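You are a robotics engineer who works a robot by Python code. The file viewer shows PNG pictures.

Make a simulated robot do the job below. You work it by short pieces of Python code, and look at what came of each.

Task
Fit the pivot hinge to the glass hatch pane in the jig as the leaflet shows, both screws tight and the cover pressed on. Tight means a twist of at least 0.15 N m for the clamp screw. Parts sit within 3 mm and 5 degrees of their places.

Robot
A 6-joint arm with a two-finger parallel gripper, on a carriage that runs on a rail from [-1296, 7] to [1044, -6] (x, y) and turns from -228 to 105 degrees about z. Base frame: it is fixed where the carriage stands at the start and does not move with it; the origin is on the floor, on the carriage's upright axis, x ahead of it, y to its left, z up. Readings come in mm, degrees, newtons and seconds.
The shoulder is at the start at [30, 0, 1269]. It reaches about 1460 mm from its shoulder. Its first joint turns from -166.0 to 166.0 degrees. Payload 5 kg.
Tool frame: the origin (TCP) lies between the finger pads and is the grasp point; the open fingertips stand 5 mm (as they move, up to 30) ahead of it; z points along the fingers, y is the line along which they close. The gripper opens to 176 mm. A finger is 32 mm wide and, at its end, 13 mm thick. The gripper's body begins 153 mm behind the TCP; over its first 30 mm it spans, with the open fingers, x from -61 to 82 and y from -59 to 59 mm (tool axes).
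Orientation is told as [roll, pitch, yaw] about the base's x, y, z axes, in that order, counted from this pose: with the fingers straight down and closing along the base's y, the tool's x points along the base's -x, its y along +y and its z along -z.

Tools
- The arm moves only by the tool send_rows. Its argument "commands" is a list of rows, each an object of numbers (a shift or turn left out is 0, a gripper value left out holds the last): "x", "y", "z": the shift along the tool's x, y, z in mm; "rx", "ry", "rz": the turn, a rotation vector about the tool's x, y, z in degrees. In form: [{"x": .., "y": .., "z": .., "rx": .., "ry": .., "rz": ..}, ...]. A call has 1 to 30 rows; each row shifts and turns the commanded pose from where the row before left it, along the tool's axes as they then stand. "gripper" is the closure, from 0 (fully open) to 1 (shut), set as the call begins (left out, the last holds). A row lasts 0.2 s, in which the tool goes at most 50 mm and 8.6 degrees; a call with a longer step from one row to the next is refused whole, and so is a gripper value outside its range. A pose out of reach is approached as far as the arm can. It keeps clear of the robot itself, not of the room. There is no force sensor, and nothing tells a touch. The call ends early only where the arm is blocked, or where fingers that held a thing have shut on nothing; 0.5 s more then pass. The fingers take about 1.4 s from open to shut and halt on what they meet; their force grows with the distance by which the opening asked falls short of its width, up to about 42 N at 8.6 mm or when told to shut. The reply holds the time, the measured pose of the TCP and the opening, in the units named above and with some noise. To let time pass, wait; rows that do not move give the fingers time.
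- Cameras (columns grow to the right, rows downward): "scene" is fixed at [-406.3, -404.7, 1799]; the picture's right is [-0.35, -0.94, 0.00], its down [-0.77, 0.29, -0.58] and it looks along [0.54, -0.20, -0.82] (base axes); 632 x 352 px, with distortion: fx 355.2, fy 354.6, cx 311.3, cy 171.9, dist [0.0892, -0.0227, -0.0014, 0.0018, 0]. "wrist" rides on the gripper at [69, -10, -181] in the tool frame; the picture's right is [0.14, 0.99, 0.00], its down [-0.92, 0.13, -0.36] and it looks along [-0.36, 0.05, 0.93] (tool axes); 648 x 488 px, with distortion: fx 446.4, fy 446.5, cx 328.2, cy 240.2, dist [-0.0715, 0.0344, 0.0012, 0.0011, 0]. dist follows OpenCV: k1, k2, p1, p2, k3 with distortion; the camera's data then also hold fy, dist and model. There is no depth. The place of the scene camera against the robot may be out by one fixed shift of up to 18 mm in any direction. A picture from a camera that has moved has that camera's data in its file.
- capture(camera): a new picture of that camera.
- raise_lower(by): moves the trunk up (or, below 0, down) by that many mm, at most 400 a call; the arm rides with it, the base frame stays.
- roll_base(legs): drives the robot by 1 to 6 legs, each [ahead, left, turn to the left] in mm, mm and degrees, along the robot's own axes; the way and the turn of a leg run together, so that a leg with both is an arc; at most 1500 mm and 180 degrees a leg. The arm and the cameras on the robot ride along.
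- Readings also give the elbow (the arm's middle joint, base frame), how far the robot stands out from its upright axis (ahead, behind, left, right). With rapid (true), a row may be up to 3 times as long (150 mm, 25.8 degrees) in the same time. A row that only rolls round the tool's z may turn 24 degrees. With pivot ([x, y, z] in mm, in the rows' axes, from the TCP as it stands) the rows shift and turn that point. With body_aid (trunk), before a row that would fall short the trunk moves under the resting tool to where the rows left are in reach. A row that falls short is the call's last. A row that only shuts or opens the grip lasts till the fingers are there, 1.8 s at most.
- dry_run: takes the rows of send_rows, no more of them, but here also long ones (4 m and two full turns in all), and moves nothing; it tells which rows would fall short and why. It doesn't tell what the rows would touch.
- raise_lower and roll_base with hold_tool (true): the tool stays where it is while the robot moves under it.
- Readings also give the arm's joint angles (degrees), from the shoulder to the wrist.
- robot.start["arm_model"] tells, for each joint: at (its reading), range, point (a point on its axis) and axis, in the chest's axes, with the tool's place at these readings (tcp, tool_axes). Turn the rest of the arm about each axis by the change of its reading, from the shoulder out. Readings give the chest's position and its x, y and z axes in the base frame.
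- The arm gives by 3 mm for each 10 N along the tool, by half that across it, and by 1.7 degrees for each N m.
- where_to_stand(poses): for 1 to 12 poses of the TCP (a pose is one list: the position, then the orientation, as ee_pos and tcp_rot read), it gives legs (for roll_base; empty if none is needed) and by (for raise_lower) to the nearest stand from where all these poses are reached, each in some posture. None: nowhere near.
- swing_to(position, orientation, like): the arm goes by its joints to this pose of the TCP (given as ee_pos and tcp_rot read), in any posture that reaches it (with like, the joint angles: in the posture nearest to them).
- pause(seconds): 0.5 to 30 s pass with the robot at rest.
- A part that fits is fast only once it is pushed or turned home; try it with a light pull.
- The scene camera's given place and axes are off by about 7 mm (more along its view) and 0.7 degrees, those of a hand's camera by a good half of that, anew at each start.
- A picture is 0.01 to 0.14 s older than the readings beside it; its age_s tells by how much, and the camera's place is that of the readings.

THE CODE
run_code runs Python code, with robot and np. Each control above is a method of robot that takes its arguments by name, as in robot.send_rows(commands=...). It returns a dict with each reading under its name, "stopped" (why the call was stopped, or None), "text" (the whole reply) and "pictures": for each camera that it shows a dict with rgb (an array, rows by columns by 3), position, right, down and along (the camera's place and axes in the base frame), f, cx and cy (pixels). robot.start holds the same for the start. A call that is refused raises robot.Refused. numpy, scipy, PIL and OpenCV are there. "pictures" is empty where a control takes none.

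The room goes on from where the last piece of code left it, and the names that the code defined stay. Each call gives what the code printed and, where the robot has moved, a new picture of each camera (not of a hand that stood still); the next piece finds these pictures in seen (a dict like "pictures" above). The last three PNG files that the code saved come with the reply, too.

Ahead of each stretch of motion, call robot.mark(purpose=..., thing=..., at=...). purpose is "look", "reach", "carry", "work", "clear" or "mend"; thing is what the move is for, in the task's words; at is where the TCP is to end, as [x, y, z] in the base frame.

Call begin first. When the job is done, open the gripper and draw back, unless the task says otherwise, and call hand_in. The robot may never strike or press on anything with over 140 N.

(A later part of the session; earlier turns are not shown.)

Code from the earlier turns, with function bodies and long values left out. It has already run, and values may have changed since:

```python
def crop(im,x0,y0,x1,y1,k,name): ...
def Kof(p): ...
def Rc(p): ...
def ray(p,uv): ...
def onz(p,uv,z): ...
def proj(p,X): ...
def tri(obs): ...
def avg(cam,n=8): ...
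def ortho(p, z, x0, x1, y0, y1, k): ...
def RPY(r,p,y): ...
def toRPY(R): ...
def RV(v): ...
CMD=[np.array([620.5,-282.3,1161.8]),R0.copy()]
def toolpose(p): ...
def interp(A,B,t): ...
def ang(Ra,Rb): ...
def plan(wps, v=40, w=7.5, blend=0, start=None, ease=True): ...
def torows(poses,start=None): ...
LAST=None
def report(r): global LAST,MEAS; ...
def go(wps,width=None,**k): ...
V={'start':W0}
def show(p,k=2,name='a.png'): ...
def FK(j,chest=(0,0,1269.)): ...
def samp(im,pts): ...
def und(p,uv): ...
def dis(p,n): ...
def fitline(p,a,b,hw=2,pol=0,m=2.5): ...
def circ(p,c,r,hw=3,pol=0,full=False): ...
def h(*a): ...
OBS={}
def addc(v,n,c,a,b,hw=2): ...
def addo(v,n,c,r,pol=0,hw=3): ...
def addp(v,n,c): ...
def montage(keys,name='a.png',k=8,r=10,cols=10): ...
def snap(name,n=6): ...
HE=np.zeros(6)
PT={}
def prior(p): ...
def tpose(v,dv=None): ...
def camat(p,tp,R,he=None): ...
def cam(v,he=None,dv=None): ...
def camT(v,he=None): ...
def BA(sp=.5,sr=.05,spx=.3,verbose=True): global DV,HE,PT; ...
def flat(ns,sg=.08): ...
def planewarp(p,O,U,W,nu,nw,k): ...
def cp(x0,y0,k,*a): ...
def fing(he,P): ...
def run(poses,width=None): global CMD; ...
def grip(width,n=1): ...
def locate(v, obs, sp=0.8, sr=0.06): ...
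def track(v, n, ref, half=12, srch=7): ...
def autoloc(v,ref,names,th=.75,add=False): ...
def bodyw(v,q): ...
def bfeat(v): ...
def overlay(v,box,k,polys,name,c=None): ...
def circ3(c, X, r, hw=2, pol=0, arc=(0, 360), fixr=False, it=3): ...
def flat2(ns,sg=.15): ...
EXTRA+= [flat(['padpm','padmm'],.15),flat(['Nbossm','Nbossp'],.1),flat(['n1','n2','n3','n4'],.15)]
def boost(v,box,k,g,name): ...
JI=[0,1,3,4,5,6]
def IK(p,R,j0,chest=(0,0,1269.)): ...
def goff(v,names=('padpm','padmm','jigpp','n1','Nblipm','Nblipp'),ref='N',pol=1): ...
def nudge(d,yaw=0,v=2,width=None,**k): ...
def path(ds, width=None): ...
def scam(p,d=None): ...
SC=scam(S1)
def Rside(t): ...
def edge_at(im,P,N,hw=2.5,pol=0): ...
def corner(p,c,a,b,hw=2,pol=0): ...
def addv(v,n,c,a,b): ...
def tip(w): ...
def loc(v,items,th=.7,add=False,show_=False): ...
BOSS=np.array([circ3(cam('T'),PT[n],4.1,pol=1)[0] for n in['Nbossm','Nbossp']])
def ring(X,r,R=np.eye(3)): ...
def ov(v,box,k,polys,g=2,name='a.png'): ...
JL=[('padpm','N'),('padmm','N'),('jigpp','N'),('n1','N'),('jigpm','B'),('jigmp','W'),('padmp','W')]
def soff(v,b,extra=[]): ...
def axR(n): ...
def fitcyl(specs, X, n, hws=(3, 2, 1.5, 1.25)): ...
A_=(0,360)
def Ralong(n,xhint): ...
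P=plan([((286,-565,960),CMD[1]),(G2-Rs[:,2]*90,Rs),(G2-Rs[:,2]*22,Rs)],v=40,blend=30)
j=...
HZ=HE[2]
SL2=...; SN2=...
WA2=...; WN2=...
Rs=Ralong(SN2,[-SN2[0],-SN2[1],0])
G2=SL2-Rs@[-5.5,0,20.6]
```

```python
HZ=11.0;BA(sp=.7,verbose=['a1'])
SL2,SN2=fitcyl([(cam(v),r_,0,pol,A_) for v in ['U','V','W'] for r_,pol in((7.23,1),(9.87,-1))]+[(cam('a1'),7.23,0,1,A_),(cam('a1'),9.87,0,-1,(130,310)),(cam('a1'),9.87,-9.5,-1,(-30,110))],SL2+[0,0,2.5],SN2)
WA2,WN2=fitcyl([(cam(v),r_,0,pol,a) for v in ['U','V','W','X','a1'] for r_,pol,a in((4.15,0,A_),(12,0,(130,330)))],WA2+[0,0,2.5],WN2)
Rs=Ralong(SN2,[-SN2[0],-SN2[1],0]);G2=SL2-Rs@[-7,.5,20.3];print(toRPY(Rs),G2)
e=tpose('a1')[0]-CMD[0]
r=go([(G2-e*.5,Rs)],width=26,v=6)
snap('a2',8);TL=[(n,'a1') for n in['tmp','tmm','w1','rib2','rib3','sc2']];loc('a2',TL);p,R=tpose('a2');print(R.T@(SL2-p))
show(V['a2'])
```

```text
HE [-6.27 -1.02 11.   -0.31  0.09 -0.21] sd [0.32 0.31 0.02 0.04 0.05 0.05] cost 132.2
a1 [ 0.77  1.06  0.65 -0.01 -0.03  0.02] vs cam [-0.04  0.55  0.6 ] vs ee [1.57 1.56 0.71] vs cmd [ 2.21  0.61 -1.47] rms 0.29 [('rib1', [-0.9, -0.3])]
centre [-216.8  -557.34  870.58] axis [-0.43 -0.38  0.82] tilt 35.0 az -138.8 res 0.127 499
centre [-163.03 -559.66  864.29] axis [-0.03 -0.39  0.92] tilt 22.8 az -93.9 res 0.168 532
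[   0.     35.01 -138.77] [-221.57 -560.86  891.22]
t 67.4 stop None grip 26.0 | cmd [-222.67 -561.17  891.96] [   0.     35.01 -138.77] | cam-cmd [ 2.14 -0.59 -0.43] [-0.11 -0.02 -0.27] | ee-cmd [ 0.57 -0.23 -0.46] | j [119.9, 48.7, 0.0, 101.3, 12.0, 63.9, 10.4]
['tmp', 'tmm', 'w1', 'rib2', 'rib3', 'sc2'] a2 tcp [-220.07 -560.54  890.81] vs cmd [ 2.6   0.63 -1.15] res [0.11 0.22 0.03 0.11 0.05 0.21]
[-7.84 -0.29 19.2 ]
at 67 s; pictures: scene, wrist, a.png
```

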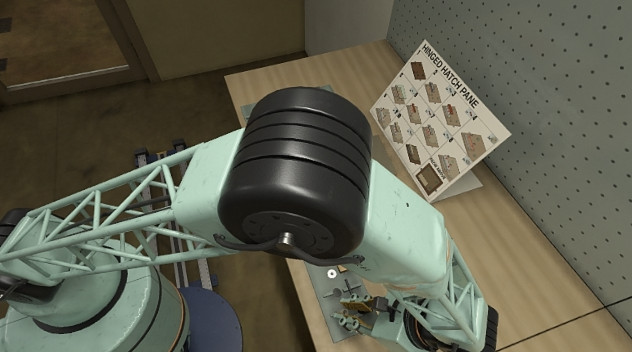

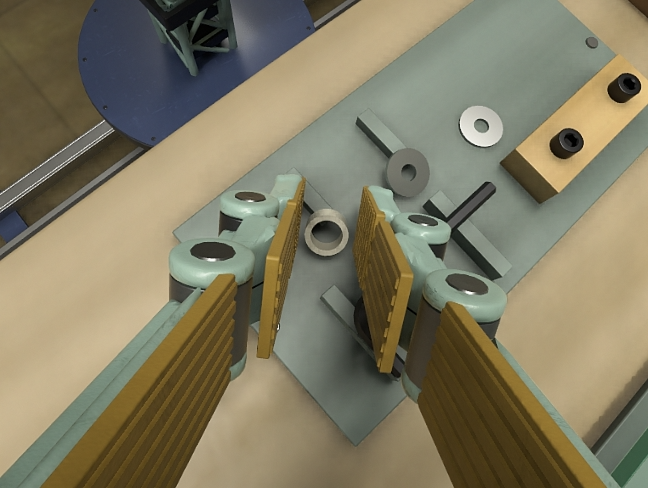

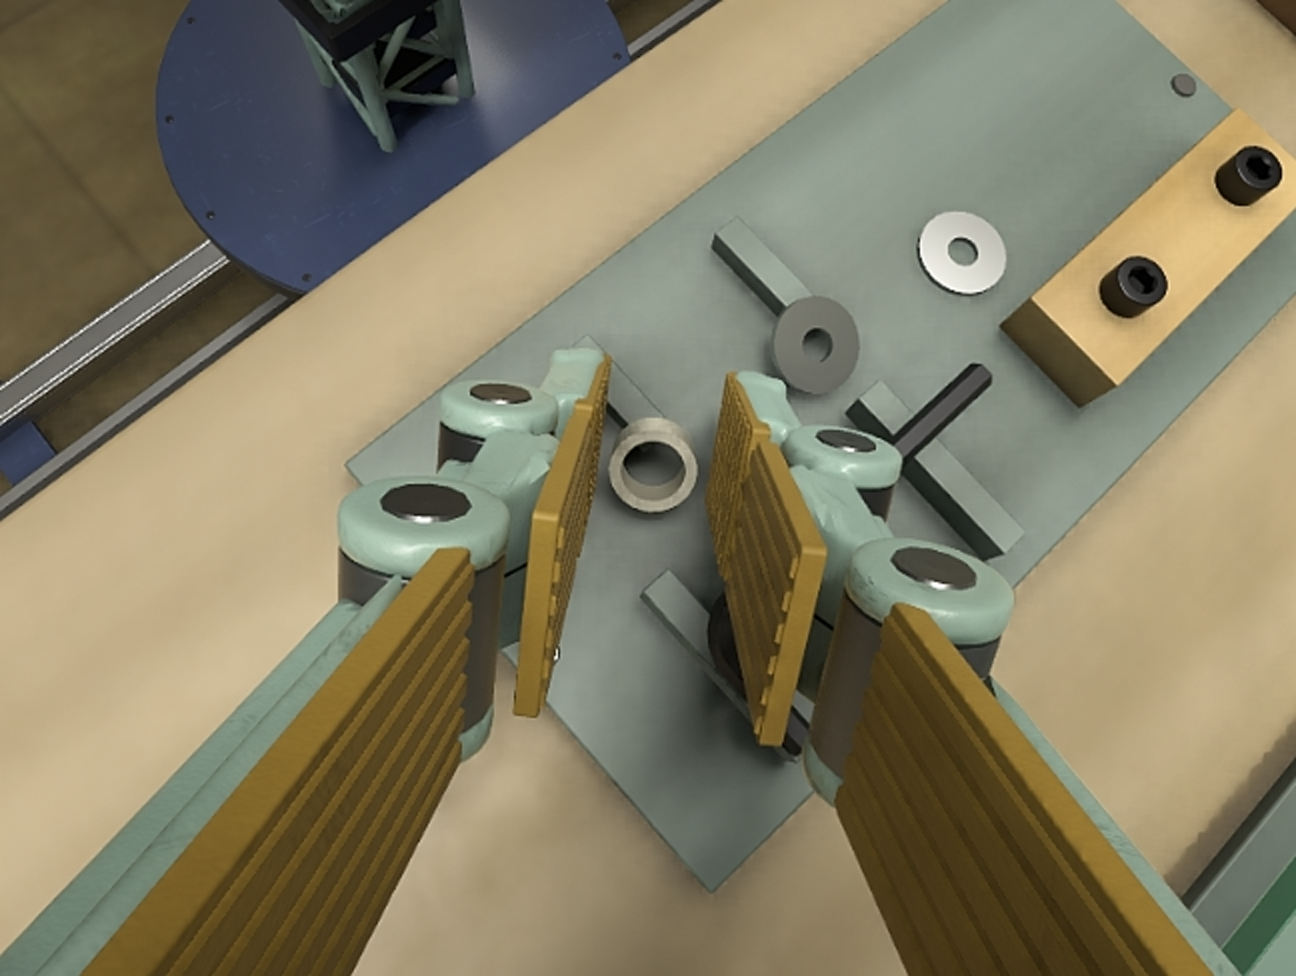

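```python
r=grip(14.5,2)
snap('a3',10);loc('a3',TL);p,R=tpose('a3');X=R.T@(SL2-p)
def sleeve_in_hand(v,X,n=(0,0,1)):
    c=camT(v);return fitcyl([(c,7.23,0,0,(-75,75)),(c,9.87,0,0,(120,240)),(c,9.87,9.5,0,(-60,60)),(c,7.23,9.5,0,(115,245))],X,n,hws=(2,1.5,1.25))
SH,SHn=sleeve_in_hand('a3',X);sleeve_in_hand('Y',[.88,.08,19.13])
ov('a3',(295,195,365,270),12,[(ring(p+R@SH,7.25,R@axR(SHn)),(255,255,0)),(ring(p+R@SH,9.9,R@axR(SHn)),(255,255,0)),(ring(p+R@(SH+9.5*SHn),9.9,R@axR(SHn)),(255,0,255))],g=1);
```

```text
t 68.2 stop None grip 18.5 | cmd [-222.67 -561.17  891.96] [   0.     35.01 -138.77] | cam-cmd [ 2.12 -0.71 -0.44] [-0.12 -0.02 -0.27] | ee-cmd [ 0.47 -0.33 -0.46] | j [119.9, 48.7, 0.0, 101.3, 12.0, 63.9, 10.4]
['tmp', 'tmm', 'w1', 'rib2', 'rib3', 'sc2'] a3 tcp [-220.04 -560.67  890.69] vs cmd [ 2.64  0.49 -1.26] res [0.12 0.3  0.21 0.04 0.12 0.24]
centre [-7.48 -0.18 18.81] axis [-0.    0.04  1.  ] tilt 2.2 az 95.0 res 0.057 104
centre [ 0.99 -0.07 18.87] axis [-0.  0.  1.] tilt 0.2 az 140.9 res 0.057 101
at 68 s; pictures: scene, wrist, a.png
```

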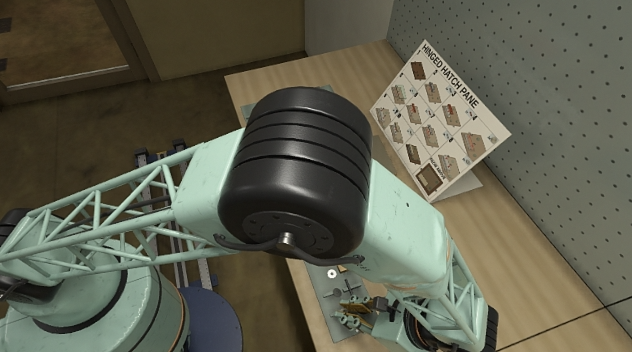

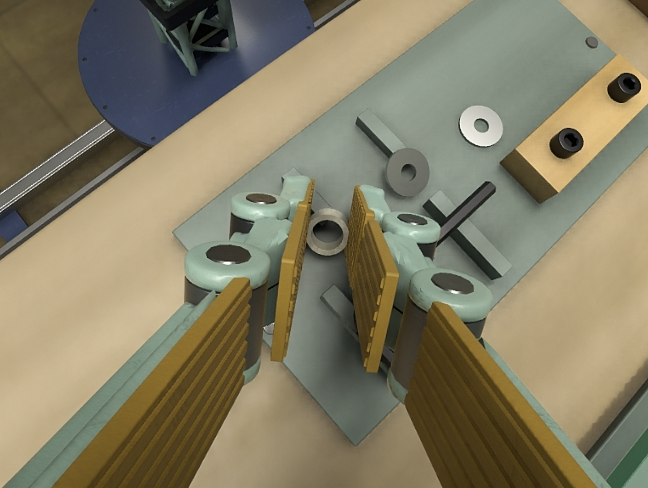

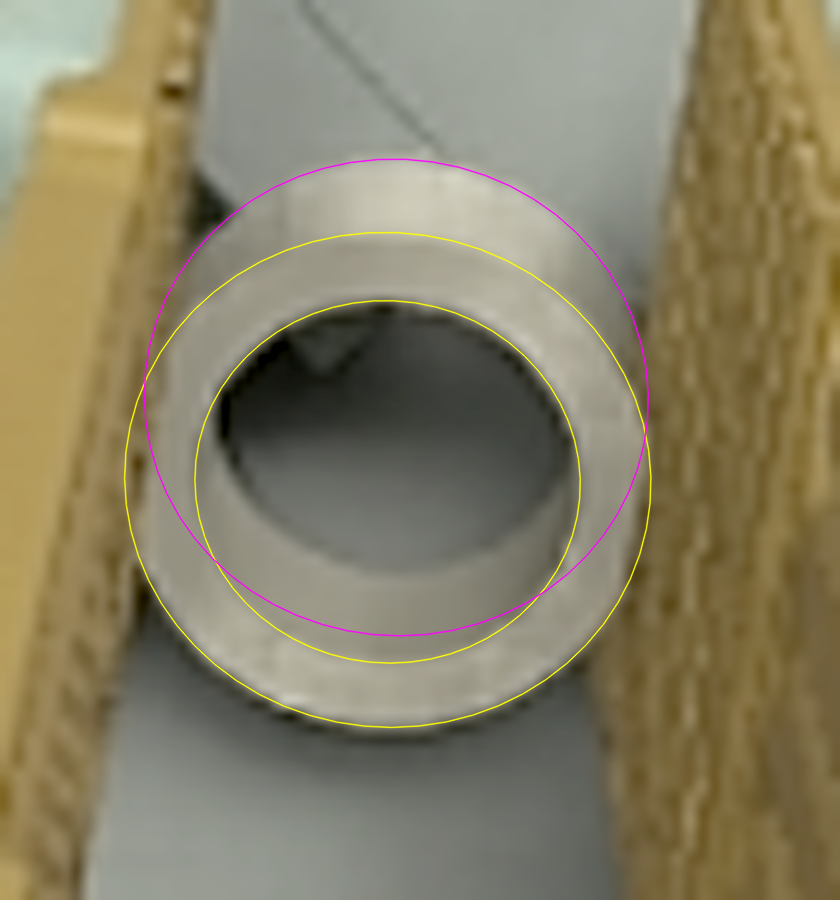

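```python
SH=np.array([-7.65,0,19.1])
robot.mark(purpose='carry',thing='second sleeve',at=[187,-555,903])
Rg=RPY(0,0,-90);t=BOSS[0]-Rg@(SH+[0,0,9.5])+[0,0,1.3];print(t)
P=plan([(CMD[0]-CMD[1][:,2]*25+[0,0,40],CMD[1]),((t[0],t[1],955),Rg),(t+[0,0,5],Rg)],v=35,blend=25)+[[t+[0,0,z],Rg] for z in(3,1.8,1,.4,0,0)]
r=run(P)
def soff(v,b,extra=[]):
    global SHb
    loc(v,JL+extra);p,R=tpose(v)
    top=circ3(camT(v),SH,9.9,pol=0,arc=(130,230),fixr=True,hw=1.5);bot=circ3(camT(v),SH+[0,0,9.5],9.9,pol=0,arc=(-55,55),fixr=True,hw=1.5)
    print('in hand',top,bot);B=p+R@(SH+[0,0,9.5]);print('boss - sleeve bottom',b-B,'seen boss',circ3(cam(v),b,4.1,hw=1.5,arc=(150,390))[0]-b)
    ov(v,(295,195,365,270),10,[(ring(b,4.1),(0,255,255)),(ring(p+R@SH,7.25),(255,255,0)),(ring(p+R@SH,9.9),(255,255,0)),(ring(B,7.25),(255,0,255)),(ring(B,9.9),(255,0,255))],g=2.5)
soff(snap('a4',10) and 'a4',BOSS[0])
```

```text
[ 186.66 -555.23  919.8 ]
t 72.7 stop None grip 18.5 | cmd [ 186.66 -555.23  919.8 ] [  0.   0. -90.] | cam-cmd [ 0.28  0.59 -0.82] [ 0.19 -0.05 -0.34] | ee-cmd [ 1.14 -0.27 -0.6 ] | j [74.2, 31.9, 0.0, 129.0, 0.3, 19.2, 15.7]
['n1'] a4 tcp [ 187.92 -554.77  918.98] vs cmd [ 1.25  0.46 -0.82] res [0.04]
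in hand (array([-7.53, -0.07, 19.1 ]), 9.9, 0.048, 25) (array([-7.6 ,  0.11, 28.6 ]), 9.9, 0.054, 28)
boss - sleeve bottom [-1.23 -0.56 -0.45] seen boss [-0.1 -0.3  0. ]
at 73 s; pictures: scene, wrist, a.png
```

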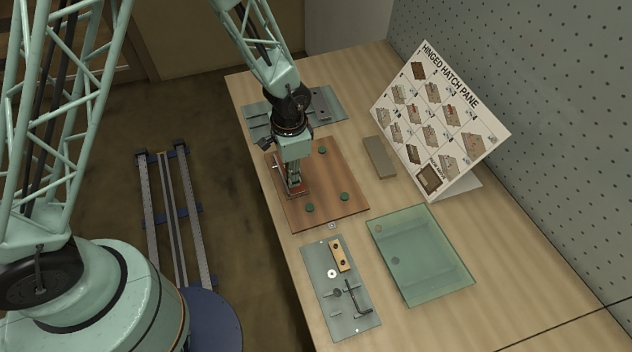

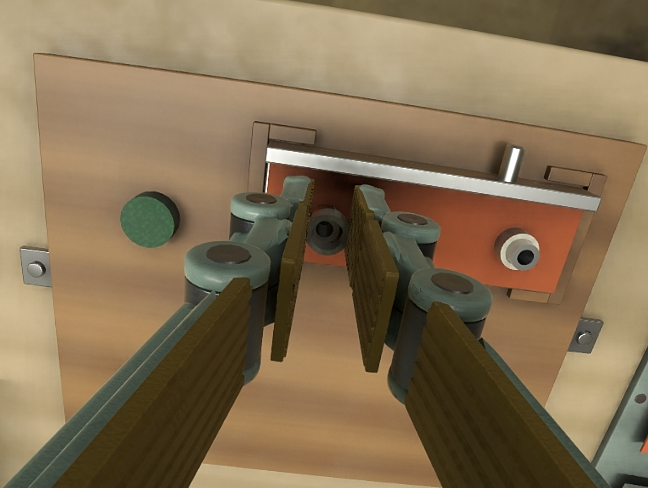

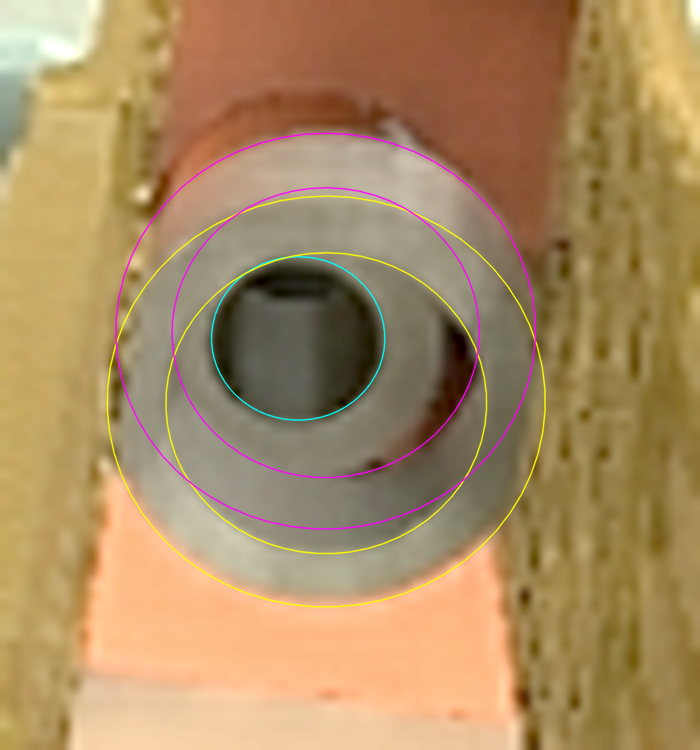

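```python
addp('a4','jigmp',(68,107));OBS[('a4','n1')]=track('a4','n1','N')[0];addo('a4','padmp',(294,444),52,pol=[0.5,-1,0.2]);addo('a4','trays',(1280,797),(11,10),hw=2)
addc('a4','jigpp',(1294,290),(700,192),(1190,520))
montage([k for k in OBS if k[0]=='a4'],name='b.png',k=4,r=32,cols=5)
locate('a4',{n:OBS[('a4',n)] for n in['jigmp','n1','padmp','trays','jigpp']})
def mk(v,n,uv,z): OBS[(v,n)]=np.array(uv,float);MK[n]=onz(cam(v),uv,z);PT[n]=MK[n]
MK={}
mk('a4','tabL',(36,269),857);mk('a4','tabR',(585,338),857);mk('a4','n5',(547,170),868);mk('a4','n6',(315,131),868)
JL=[(n,'a4') for n in['jigmp','n1','padmp','tabL','tabR','n5','n6']]
soff('a4',BOSS[0]);print(circ3(cam('a4'),BOSS[1],4.1,pol=1))
```

```text
a4 tcp [ 187.78 -554.86  919.46] vs cmd [ 1.12  0.37 -0.34] res [0.48 0.74 0.32 0.54 0.8 ]
['jigmp', 'n1', 'padmp', 'tabL', 'tabR', 'n5', 'n6'] a4 tcp [ 187.79 -554.87  919.55] vs cmd [ 1.12  0.37 -0.25] res [0.39 0.73 0.34 0.06 0.08 0.15 0.03]
in hand (array([-7.53, -0.07, 19.1 ]), 9.9, 0.048, 25) (array([-7.6 ,  0.11, 28.6 ]), 9.9, 0.054, 28)
boss - sleeve bottom [-1.06 -0.47 -1.03] seen boss [-0.25 -0.58  0.  ]
(array([ 286.58, -564.38,  889.9 ]), 4.09, 0.057, 90)
at 73 s; pictures: b.png, a.png
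```

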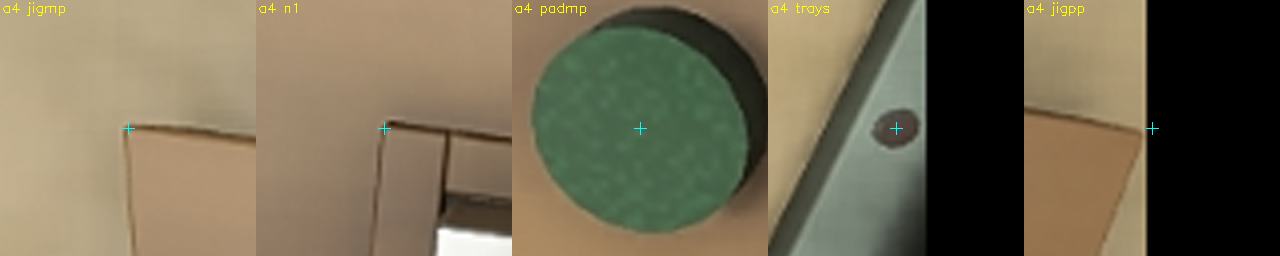

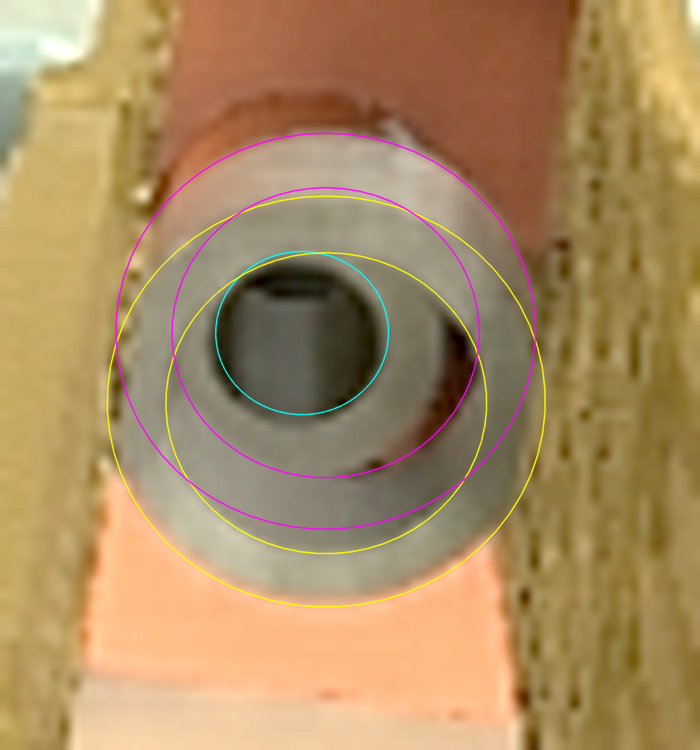

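```python
b0=BOSS[0]+[-.25,-.55,0]
r=path([(-.6,-.45,-.1),(-1.1,-.8,-.3),(-1.1,-.8,-.7)])
soff(snap('a5',10) and 'a5',b0)
```

```text
t 73.4 stop None grip 18.5 | cmd [ 185.56 -556.03  919.1 ] [  0.   0. -90.] | cam-cmd [ 0.05  1.37 -0.44] [ 0.13 -0.06 -0.39] | ee-cmd [ 0.24 -0.27 -0.5 ] | j [74.4, 31.9, 0.0, 129.0, 0.4, 19.2, 15.5]
['jigmp', 'n1', 'padmp', 'tabL', 'tabR', 'n5', 'n6'] a5 tcp [ 186.56 -555.47  919.57] vs cmd [1.   0.56 0.47] res [0.36 0.53 0.31 0.02 0.19 0.07 0.09]
in hand (array([-7.54, -0.07, 19.1 ]), 9.9, 0.054, 25) (array([-7.6 ,  0.11, 28.6 ]), 9.9, 0.057, 28)
boss - sleeve bottom [-0.09 -0.38 -1.05] seen boss [0.07 0.07 0.  ]
at 73 s; pictures: scene, wrist, a.png
```

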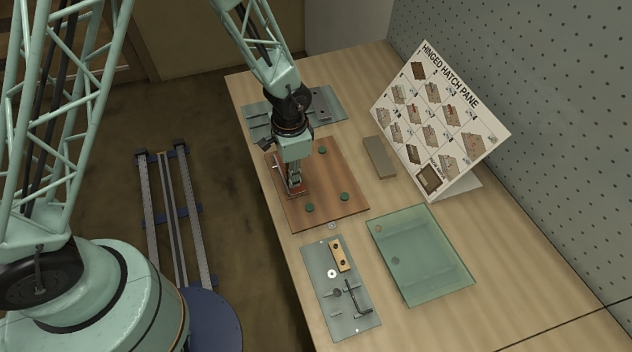

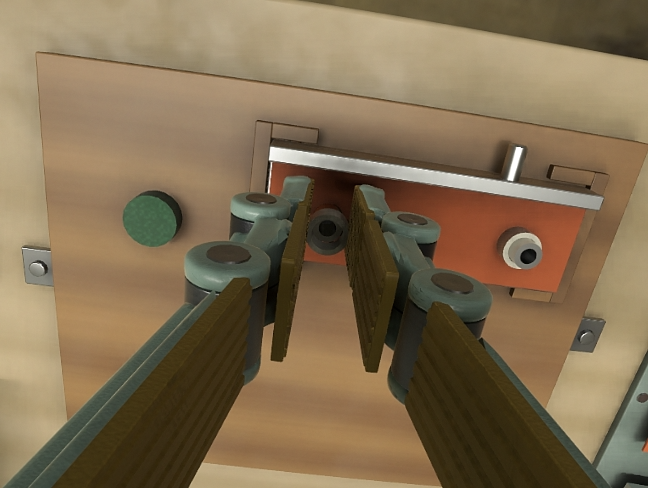

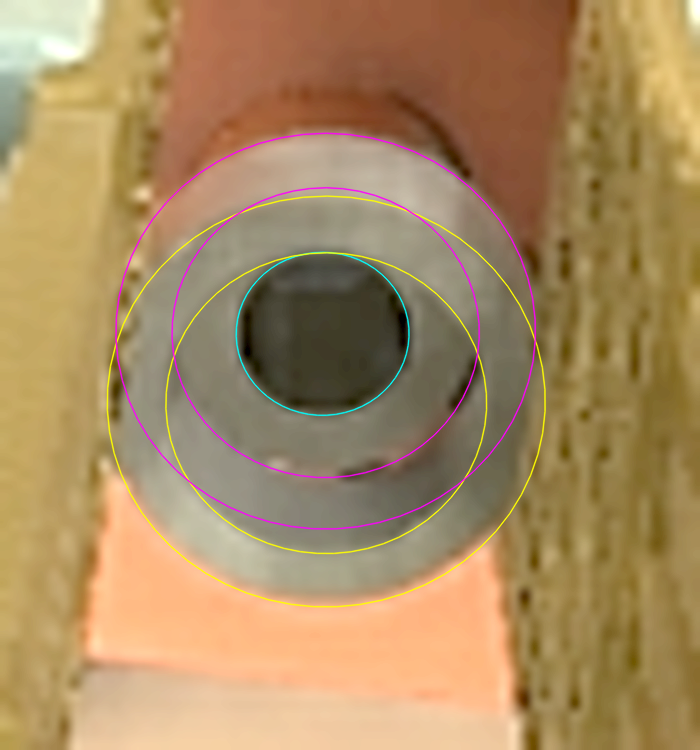

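```python
r=path([(0,-.15,-1.2),(0,-.15,-2.8),(.2,-.1,-4.5)])
soff(snap('a6',10) and 'a6',b0)
```

```text
t 74.3 stop None grip 18.5 | cmd [ 185.76 -556.13  914.6 ] [  0.   0. -90.] | cam-cmd [0.65 0.1  0.23] [ 0.32 -0.07 -0.27] | ee-cmd [ 0.04 -0.67  0.4 ] | j [74.3, 32.4, 0.0, 128.8, 0.3, 19.0, 15.6]
['jigmp', 'n1', 'padmp', 'tabL', 'tabR', 'n5', 'n6'] a6 tcp [ 186.81 -556.59  915.4 ] vs cmd [ 1.05 -0.46  0.8 ] res [0.49 0.73 0.23 0.1  0.31 0.15 0.13]
in hand (array([-7.54, -0.07, 19.1 ]), 9.9, 0.027, 25) (array([-7.59,  0.07, 28.6 ]), 9.9, 0.059, 28)
boss - sleeve bottom [-0.32  0.64  3.15] seen boss [ 0.26 -0.6   0.  ]
at 74 s; pictures: scene, wrist, a.png
```

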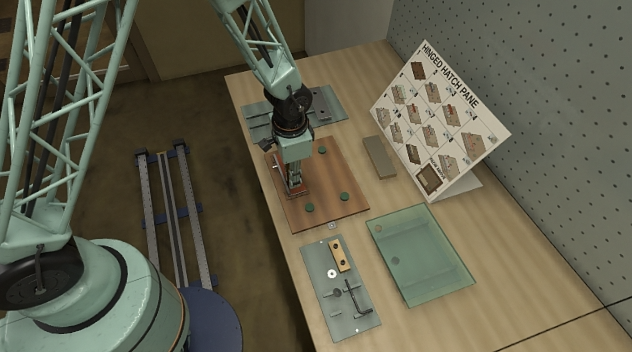

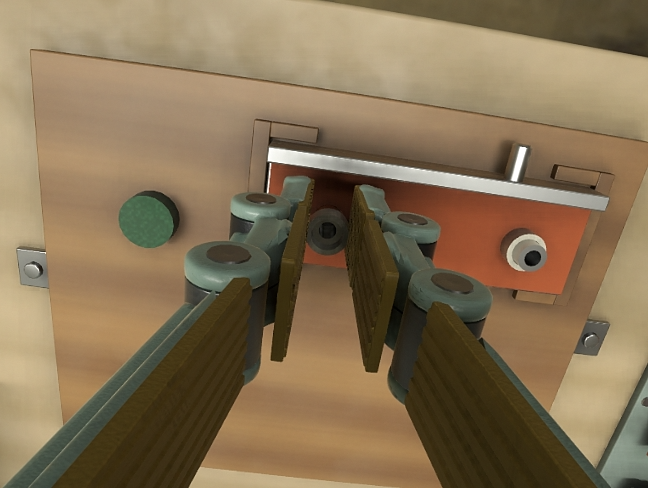

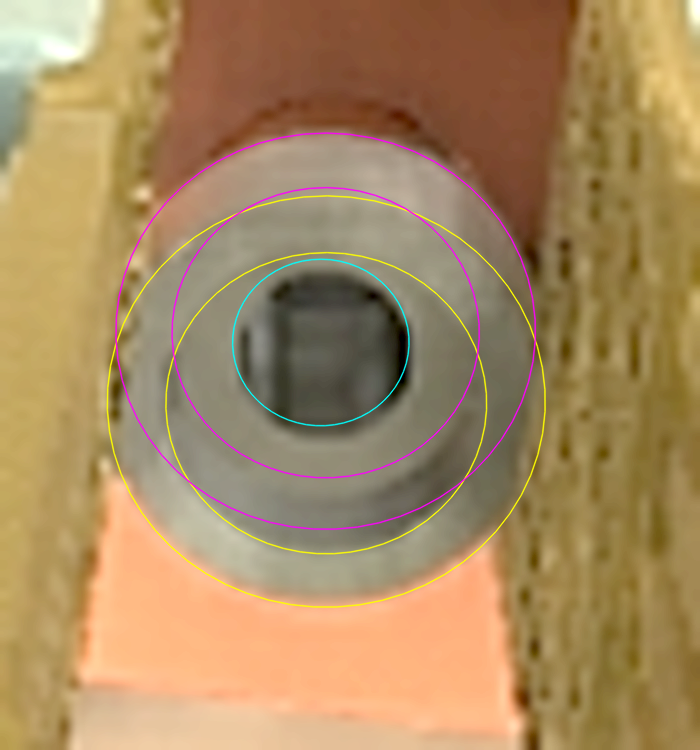

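```python
r=nudge([.9,.7,-12.3],v=3.5)
soff(snap('a7',6) and 'a7',b0)
if tpose('a7')[0][2]<905:
    robot.mark(purpose='clear',thing='second sleeve',at=[187,-555,935])
    r=path([(0,0,0),(0,0,1),(0,0,6),(0,0,20),(0,0,36)],width=36)
    show(snap('a8',10),name='b.png');loc('a8',JL)
    BOSS=np.array([circ3(cam('a8'),b,4.1,pol=1)[0] for b in BOSS]);print(BOSS)
```

```text
t 75.7 stop None grip 18.5 | cmd [ 186.66 -555.43  902.3 ] [  0.   0. -90.] | cam-cmd [0.72 0.68 0.86] [ 0.03  0.03 -0.28] | ee-cmd [0.74 0.03 0.9 ] | j [74.2, 33.4, 0.0, 129.5, -0.1, 17.1, 16.1]
['n1', 'padmp', 'tabL', 'tabR', 'n5', 'n6'] a7 tcp [ 187.34 -555.02  903.12] vs cmd [0.68 0.42 0.82] res [0.69 0.27 0.15 0.15 0.11 0.13]
in hand (array([-7.7 ,  0.02, 19.1 ]), 9.9, 0.012, 24) (array([-7.7 ,  0.07, 28.6 ]), 9.9, 0.012, 28)
boss - sleeve bottom [-0.84 -0.78 15.38] seen boss [0.61 0.28 0.  ]
t 77.4 stop None grip 35.9 | cmd [ 186.66 -555.43  938.3 ] [  0.   0. -90.] | cam-cmd [ 1.8  -0.18 -1.94] [-0.21 -0.08 -0.41] | ee-cmd [ 2.54 -1.07  0.  ] | j [74.0, 30.2, 0.0, 128.7, -0.1, 21.0, 16.3]
['jigmp', 'n1', 'padmp', 'tabL', 'tabR', 'n5', 'n6'] a8 tcp [ 188.87 -555.44  938.16] vs cmd [ 2.21 -0.01 -0.14] res [0.65 0.75 0.26 0.15 0.17 0.11 0.07]
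[[ 186.96 -563.06  889.9 ]
 [ 287.09 -564.26  889.9 ]]
at 77 s; pictures: scene, wrist, a.png, b.png
```

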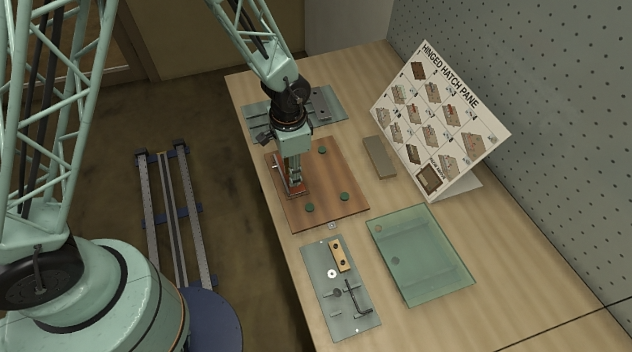

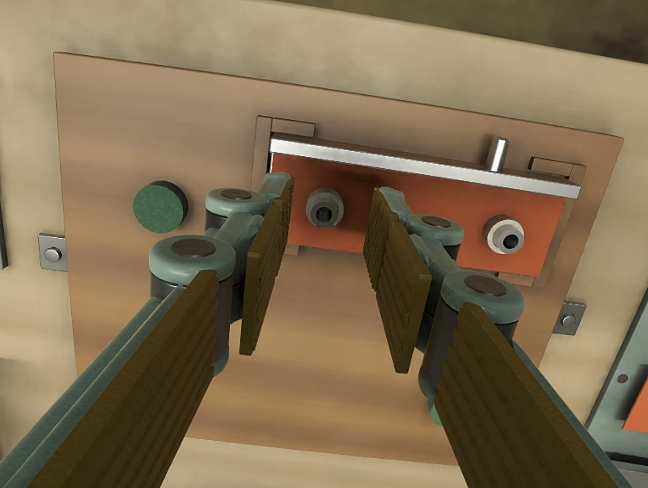

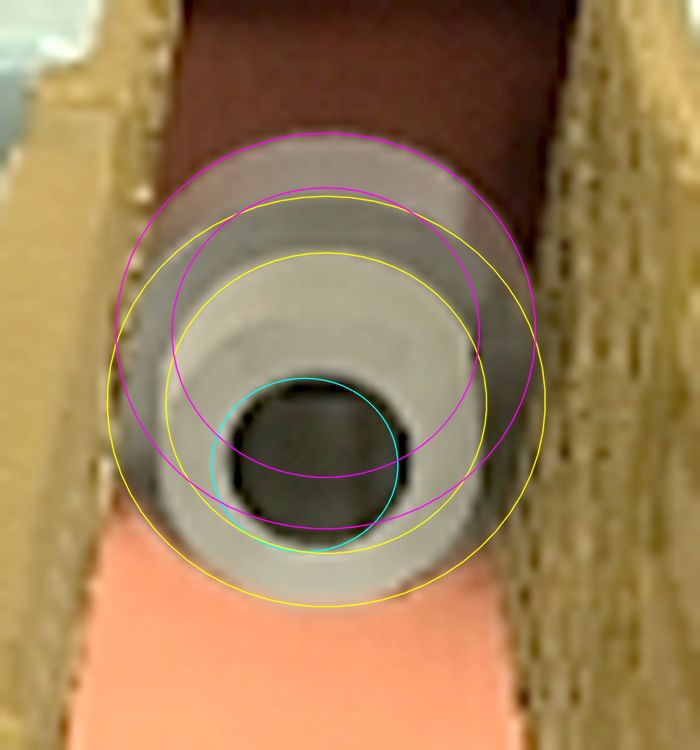

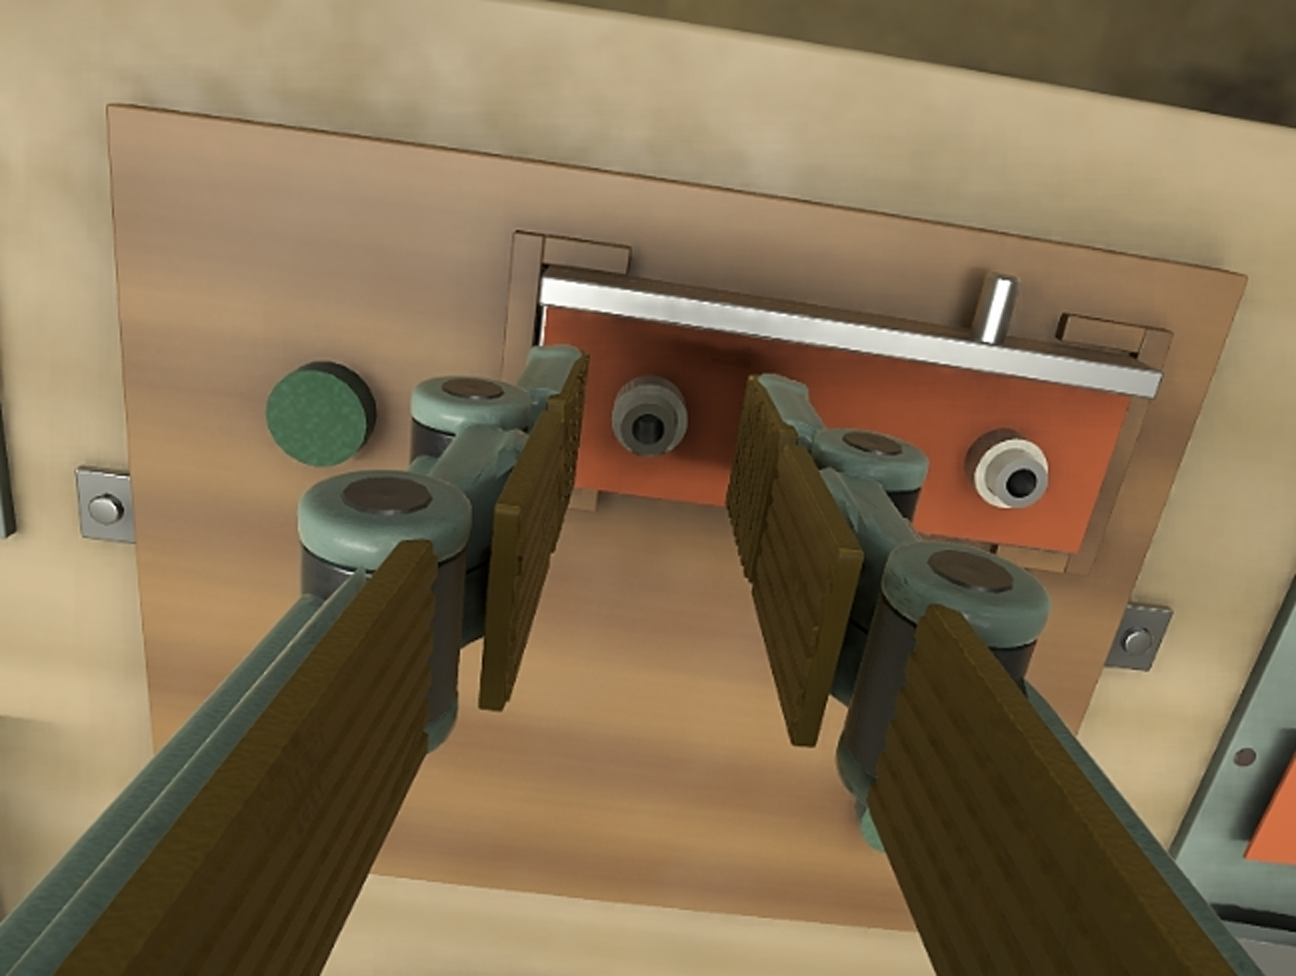

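```python
def onax(c,uv,i,val):
    o,d=ray(c,uv);return o+d*(val-o[i])/d[i]
c=camT('a8')
for xx in(14,16,18):
    print(xx,[onax(c,u,0,xx).round(1).tolist() for u in h((471,388),(872,443),(386,495),(972,572))])
print('outer',[onax(c,u,0,14).round(1).tolist() for u in h((411,398),(928,462),(298,512),(1051,605),(528,350),(808,385))])
c=cam('U');zp=PT['panepp'][2];print(PT['panepp'],PT['paneppb'],PT['panemp'])
for uv in cp(115,305,4,(717,286),(1271,306)): print('hole top',circ3(c,onz(c,uv,zp),11.5,hw=2))
for uv in cp(115,305,4,(720,252),(1261,271)): print('hole bot',circ3(c,onz(c,uv,zp-10),11.5,hw=2))
for uv in cp(115,305,4,(355,190),(395,191),(1121,223),(1163,224)): print('rib top',onz(c,uv,zp-10))
for uv in cp(115,305,4,(390,101),(428,101),(1100,132),(1140,133),(260,69),(1270,115)): print('rib foot',onz(c,uv,857.5))
for uv in cp(115,305,4,(61,105),(1456,169)): print('bottom corners',onz(c,uv,zp-10))
print('cover',[onz(cam('B'),u,872).round(1).tolist() for u in h((254,574),(635,680),(599,776),(236,679))],[onz(cam('B'),u,850.5).round(1).tolist() for u in h((273,553),(638,657))],PT['table'])
S3=avg('scene',10);crop(S3['rgb'],240,60,350,210,7,'a.png')
```

```text
14 [[14.0, -37.9, -8.4], [14.0, 38.9, -8.3], [14.0, -39.0, -61.9], [14.0, 40.2, -62.2]]
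16 [[16.0, -36.8, -15.1], [16.0, 36.8, -15.0], [16.0, -37.8, -66.4], [16.0, 38.1, -66.6]]
18 [[18.0, -35.7, -21.7], [18.0, 34.8, -21.7], [18.0, -36.6, -70.8], [18.0, 36.0, -71.1]]
outer [[14.0, -46.4, -19.3], [14.0, 47.9, -15.4], [14.0, -47.5, -70.4], [14.0, 48.5, -69.3], [14.0, -31.8, 27.0], [14.0, 32.9, 31.0]]
[ -14.97 -707.15  896.87] [ -14.53 -707.32  888.2 ] [-264.16 -705.54  896.87]
hole top (array([-147.04, -731.45,  896.87]), 10.41, 0.092, 90)
hole top (array([ -46.96, -732.15,  896.87]), 10.36, 0.065, 89)
hole bot (array([-147.06, -731.39,  886.87]), 10.38, 0.093, 87)
hole bot (array([ -46.99, -732.05,  886.87]), 10.43, 0.112, 88)
rib top [-213.31 -721.17  886.87]
rib top [-206.06 -721.    886.87]
rib top [ -74.23 -722.03  886.87]
rib top [ -66.49 -721.97  886.87]
rib foot [-213.56 -721.19  857.5 ]
rib foot [-206.09 -720.81  857.5 ]
rib foot [ -73.94 -721.95  857.5 ]
rib foot [ -65.97 -721.87  857.5 ]
rib foot [-238.65 -715.23  857.5 ]
rib foot [ -40.62 -716.72  857.5 ]
bottom corners [-264.99 -705.95  886.87]
bottom corners [ -14.3  -708.16  886.87]
cover [[123.4, -829.4, 872.0], [289.2, -843.8, 872.0], [284.3, -898.0, 872.0], [118.5, -883.3, 872.0]] [[123.0, -830.1, 850.5], [290.6, -845.5, 850.5]] [ 790.18 -466.6   849.78]
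at 77 s; pictures: a.png
```

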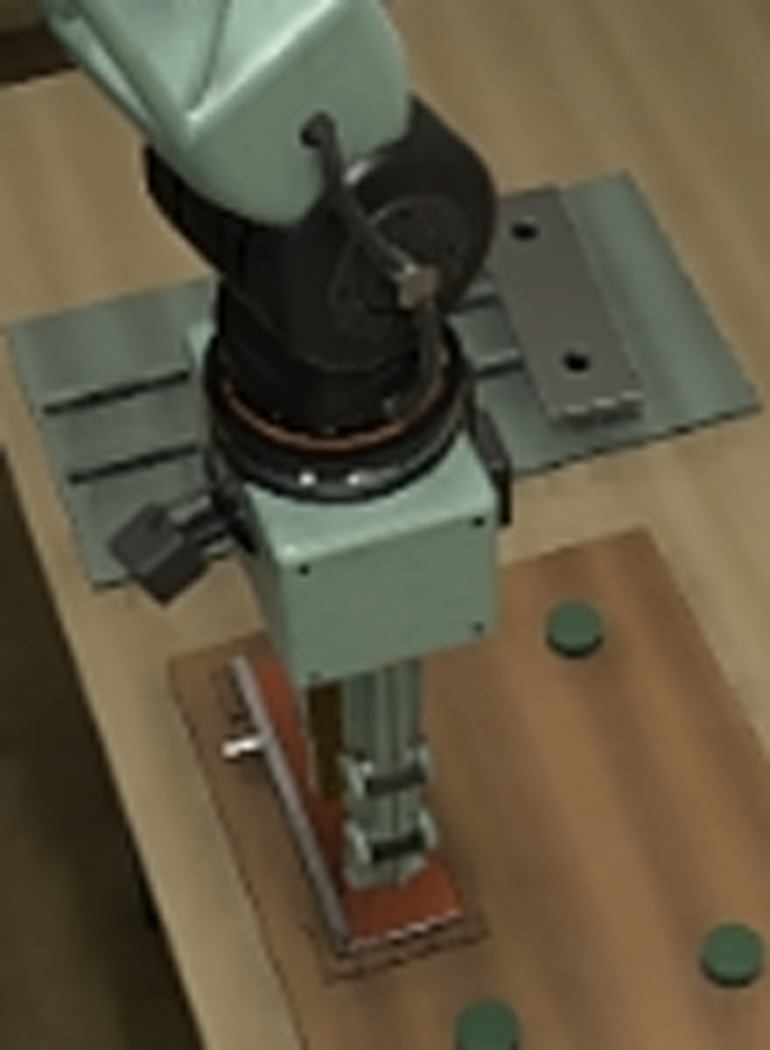

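```python
robot.mark(purpose='reach',thing='glass pane',at=[-251,-800,895])
r=go([((186,-556,985),CMD[1]),((-370,-835,1060),RPY(0,0,-90))],width=26,v=45,blend=45)
show(snap('b1',10))
```

```text
t 81.2 stop None grip 26.3 | cmd [-370. -835. 1060.] [  0.   0. -90.] | cam-cmd [-1.61 -1.19 -2.7 ] [ 0.15 -0.44 -0.34] | ee-cmd [-0.5 -0.5 -1.4] | j [115.7, 45.5, 0.0, 73.1, 0.2, 61.7, -25.6]
at 81 s; pictures: scene, wrist, a.png
```

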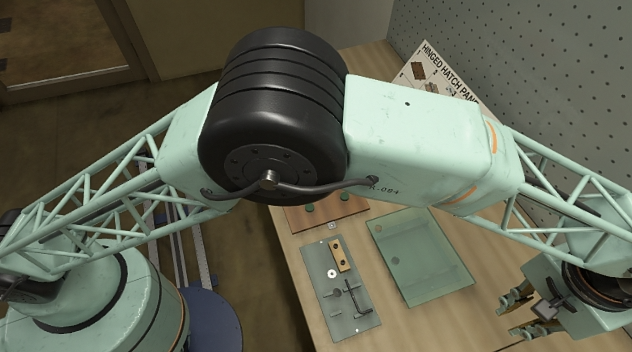

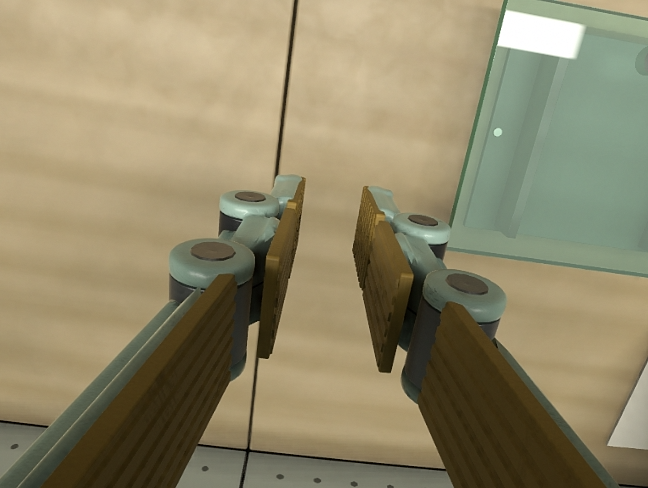

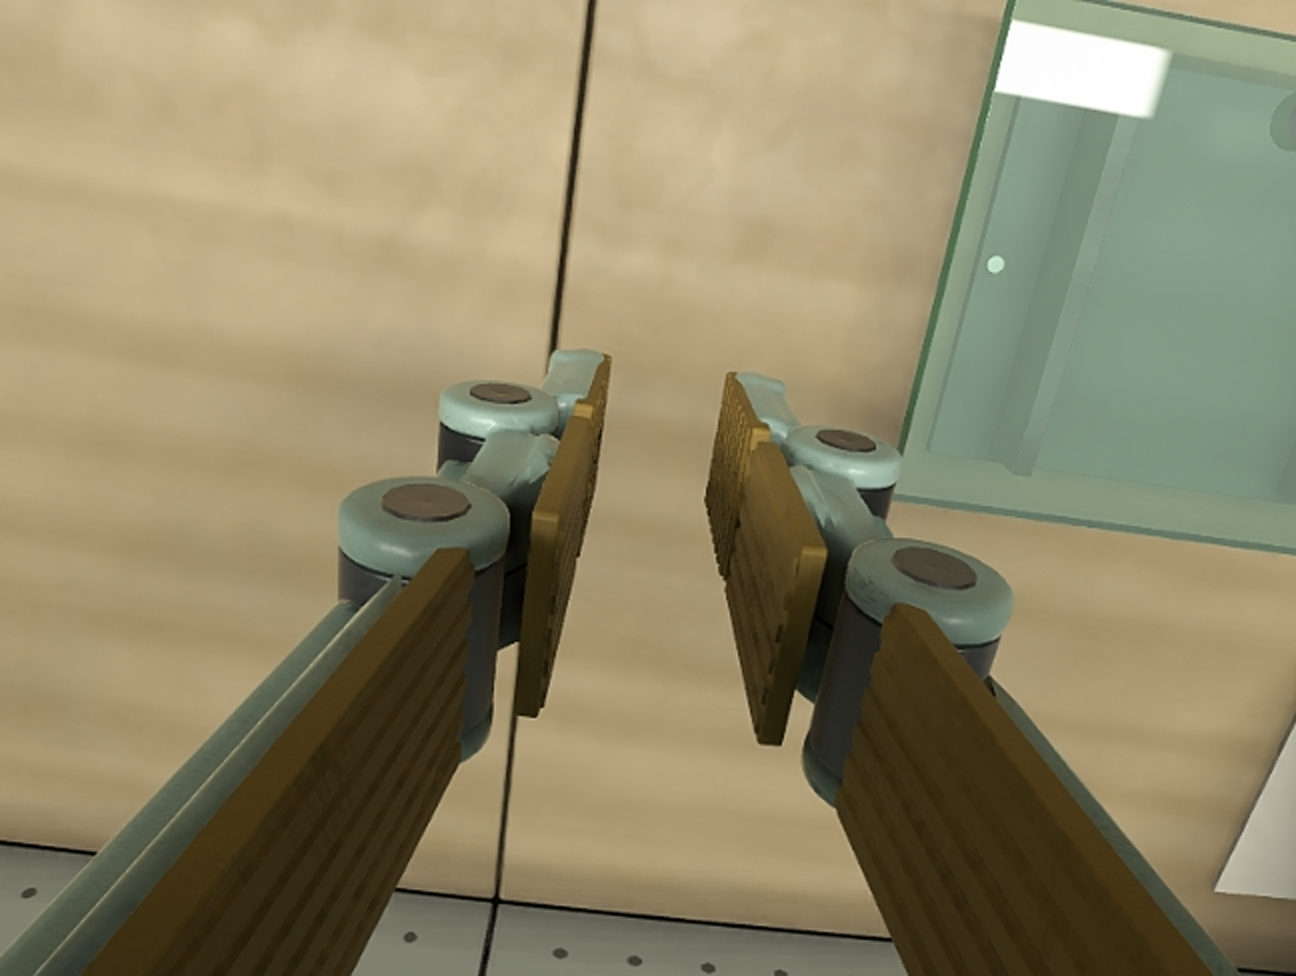

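```python
c=cam('b1')
print([onz(c,u,zp).round(1).tolist() for u in h((897,501),(1292,554),(1014,4),(905,450),(1060,3),(1292,41))])
print('seam',[onz(c,u,850).round(1).tolist() for u in h((592,3),(498,898),(2,843),(2,2),(2,400))],'seam in scene',onz(SC,(495,351),850),onz(SC,(631,297),850))
def Rsd(t,yaw=0): return RV([0,0,yaw])@RV([0,-(90-t),0])@RPY(0,0,-90)
print(Rsd(10))
PRE=np.array([-305,-800.3,905.5])
P=plan([((-345,-805,985),Rsd(22,-.4)),(PRE,Rsd(10,-.4))],v=25,w=7,blend=30)
print(len(P),robot.dry_run(commands=torows(P))['text'])
def showj(P):
    j=LAST['joint angles']
    for p,R in P:
        x=IK(p,R,j,(LAST['chest position'][0],0,LAST['chest position'][2]-1.4));j=np.array(j,float);j[JI]=x;print(x,'wrist',(p-R[:,2]*333).round())
showj(P)
showj([(np.array([-251,-800,925.]),Rsd(10)),(np.array([-251,-800,1000.]),Rsd(10)),(np.array([85,-633,925.]),Rsd(10)),(np.array([85,-633,890.]),Rsd(20))])
```

```text
[[-263.4, -895.7, 896.9], [-87.9, -897.0, 896.9], [-264.9, -712.5, 896.9], [-265.3, -873.9, 896.9], [-249.4, -709.7, 896.9], [-165.2, -708.5, 896.9]]
seam [[-409.2, -727.2, 850.0], [-411.9, -1178.5, 850.0], [-688.2, -1178.3, 850.0], [-635.1, -755.1, 850.0], [-653.8, -917.9, 850.0]] seam in scene [-412.99 -865.27  850.  ] [ -416.42 -1262.63   850.  ]
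[[-0.    0.17  0.98]
 [ 1.    0.    0.  ]
 [-0.    0.98 -0.17]]
15 every row is in reach
[116.57  45.81  72.72   3.05  62.85 -27.97] wrist [-386. -834. 1389.]
[118.42  47.37  70.73   8.73  66.46 -32.18] wrist [-419. -831. 1379.]
[120.37  49.35  68.47  14.39  70.81 -36.06] wrist [-455. -828. 1363.]
[122.19  51.58  66.15  19.53  75.42 -39.22] wrist [-489. -825. 1343.]
[123.88  54.04  63.79  24.25  80.2  -41.74] wrist [-521. -821. 1319.]
[125.41  56.71  61.39  28.66  85.07 -43.69] wrist [-551. -818. 1291.]
[126.78  59.54  58.99  32.84  89.96 -45.12] wrist [-579. -815. 1259.]
[127.97  62.52  56.63  36.9   94.8  -46.11] wrist [-603. -812. 1224.]
[128.97  65.63  54.41  40.9   99.47 -46.74] wrist [-624. -809. 1184.]
[129.74  68.86  52.41  44.89 103.87 -47.12] wrist [-639. -806. 1140.]
[130.23  72.26  50.84  48.88 107.81 -47.49] wrist [-649. -803. 1090.]
[130.2   74.8   50.61  51.35 109.5  -48.36] wrist [-646. -801. 1045.]
[130.    76.96  50.59  53.14 110.48 -49.29] wrist [-640. -799. 1006.]
[129.83  78.57  50.41  54.42 111.27 -49.88] wrist [-636. -798.  977.]
[129.73  79.41  50.27  55.06 111.69 -50.15] wrist [-633. -798.  963.]
[127.29  74.8   59.74  55.31 107.67 -53.48] wrist [-579. -800.  983.]
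[127.29  69.64  62.12  56.08 109.23 -51.06] wrist [-579. -800. 1058.]
[113.35  59.64 112.84  65.63  83.05 -83.05] wrist [-243. -633.  983.]
[112.19  57.66 114.26  65.34  73.22 -82.18] wrist [-228. -633. 1004.]
at 81 s; pictures: scene, wrist
```

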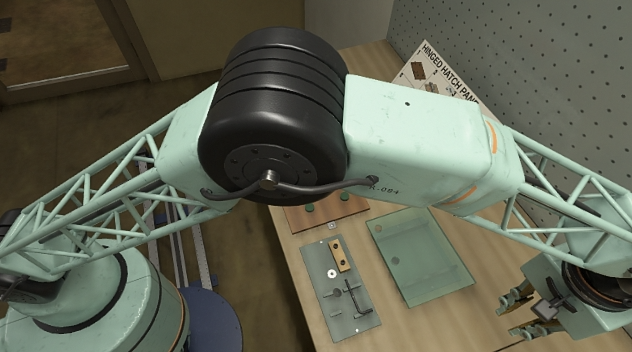

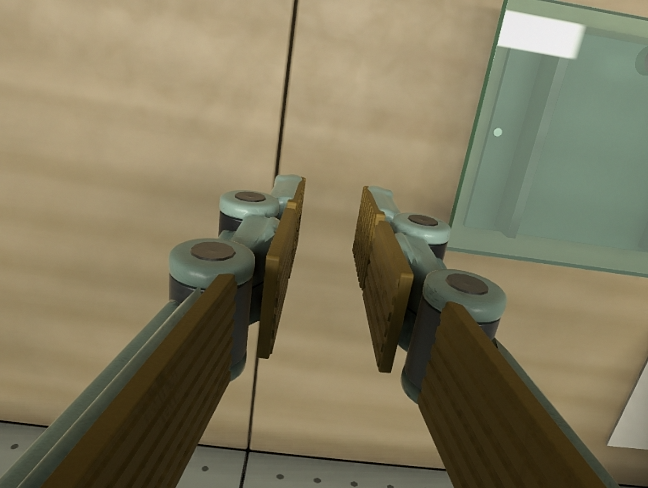

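```python
PRE=np.array([-308,-800.5,898])
P=plan([((-345,-805,985),Rsd(22,-.4)),(PRE,Rsd(10,-.4))],v=22,w=6,blend=30)
r=run(P)
show(snap('b2',10))
```

```text
t 85.0 stop None grip 26.3 | cmd [-308.  -800.5  898. ] [ 80.   -0.  -90.4] | cam-cmd [2.88 0.73 0.1 ] [ 0.25 -0.08  0.09] | ee-cmd [ 3.  -0.1  1.6] | j [129.7, 80.2, 0.0, 49.4, 55.1, 111.8, -49.9]
at 85 s; pictures: scene, wrist, a.png
```

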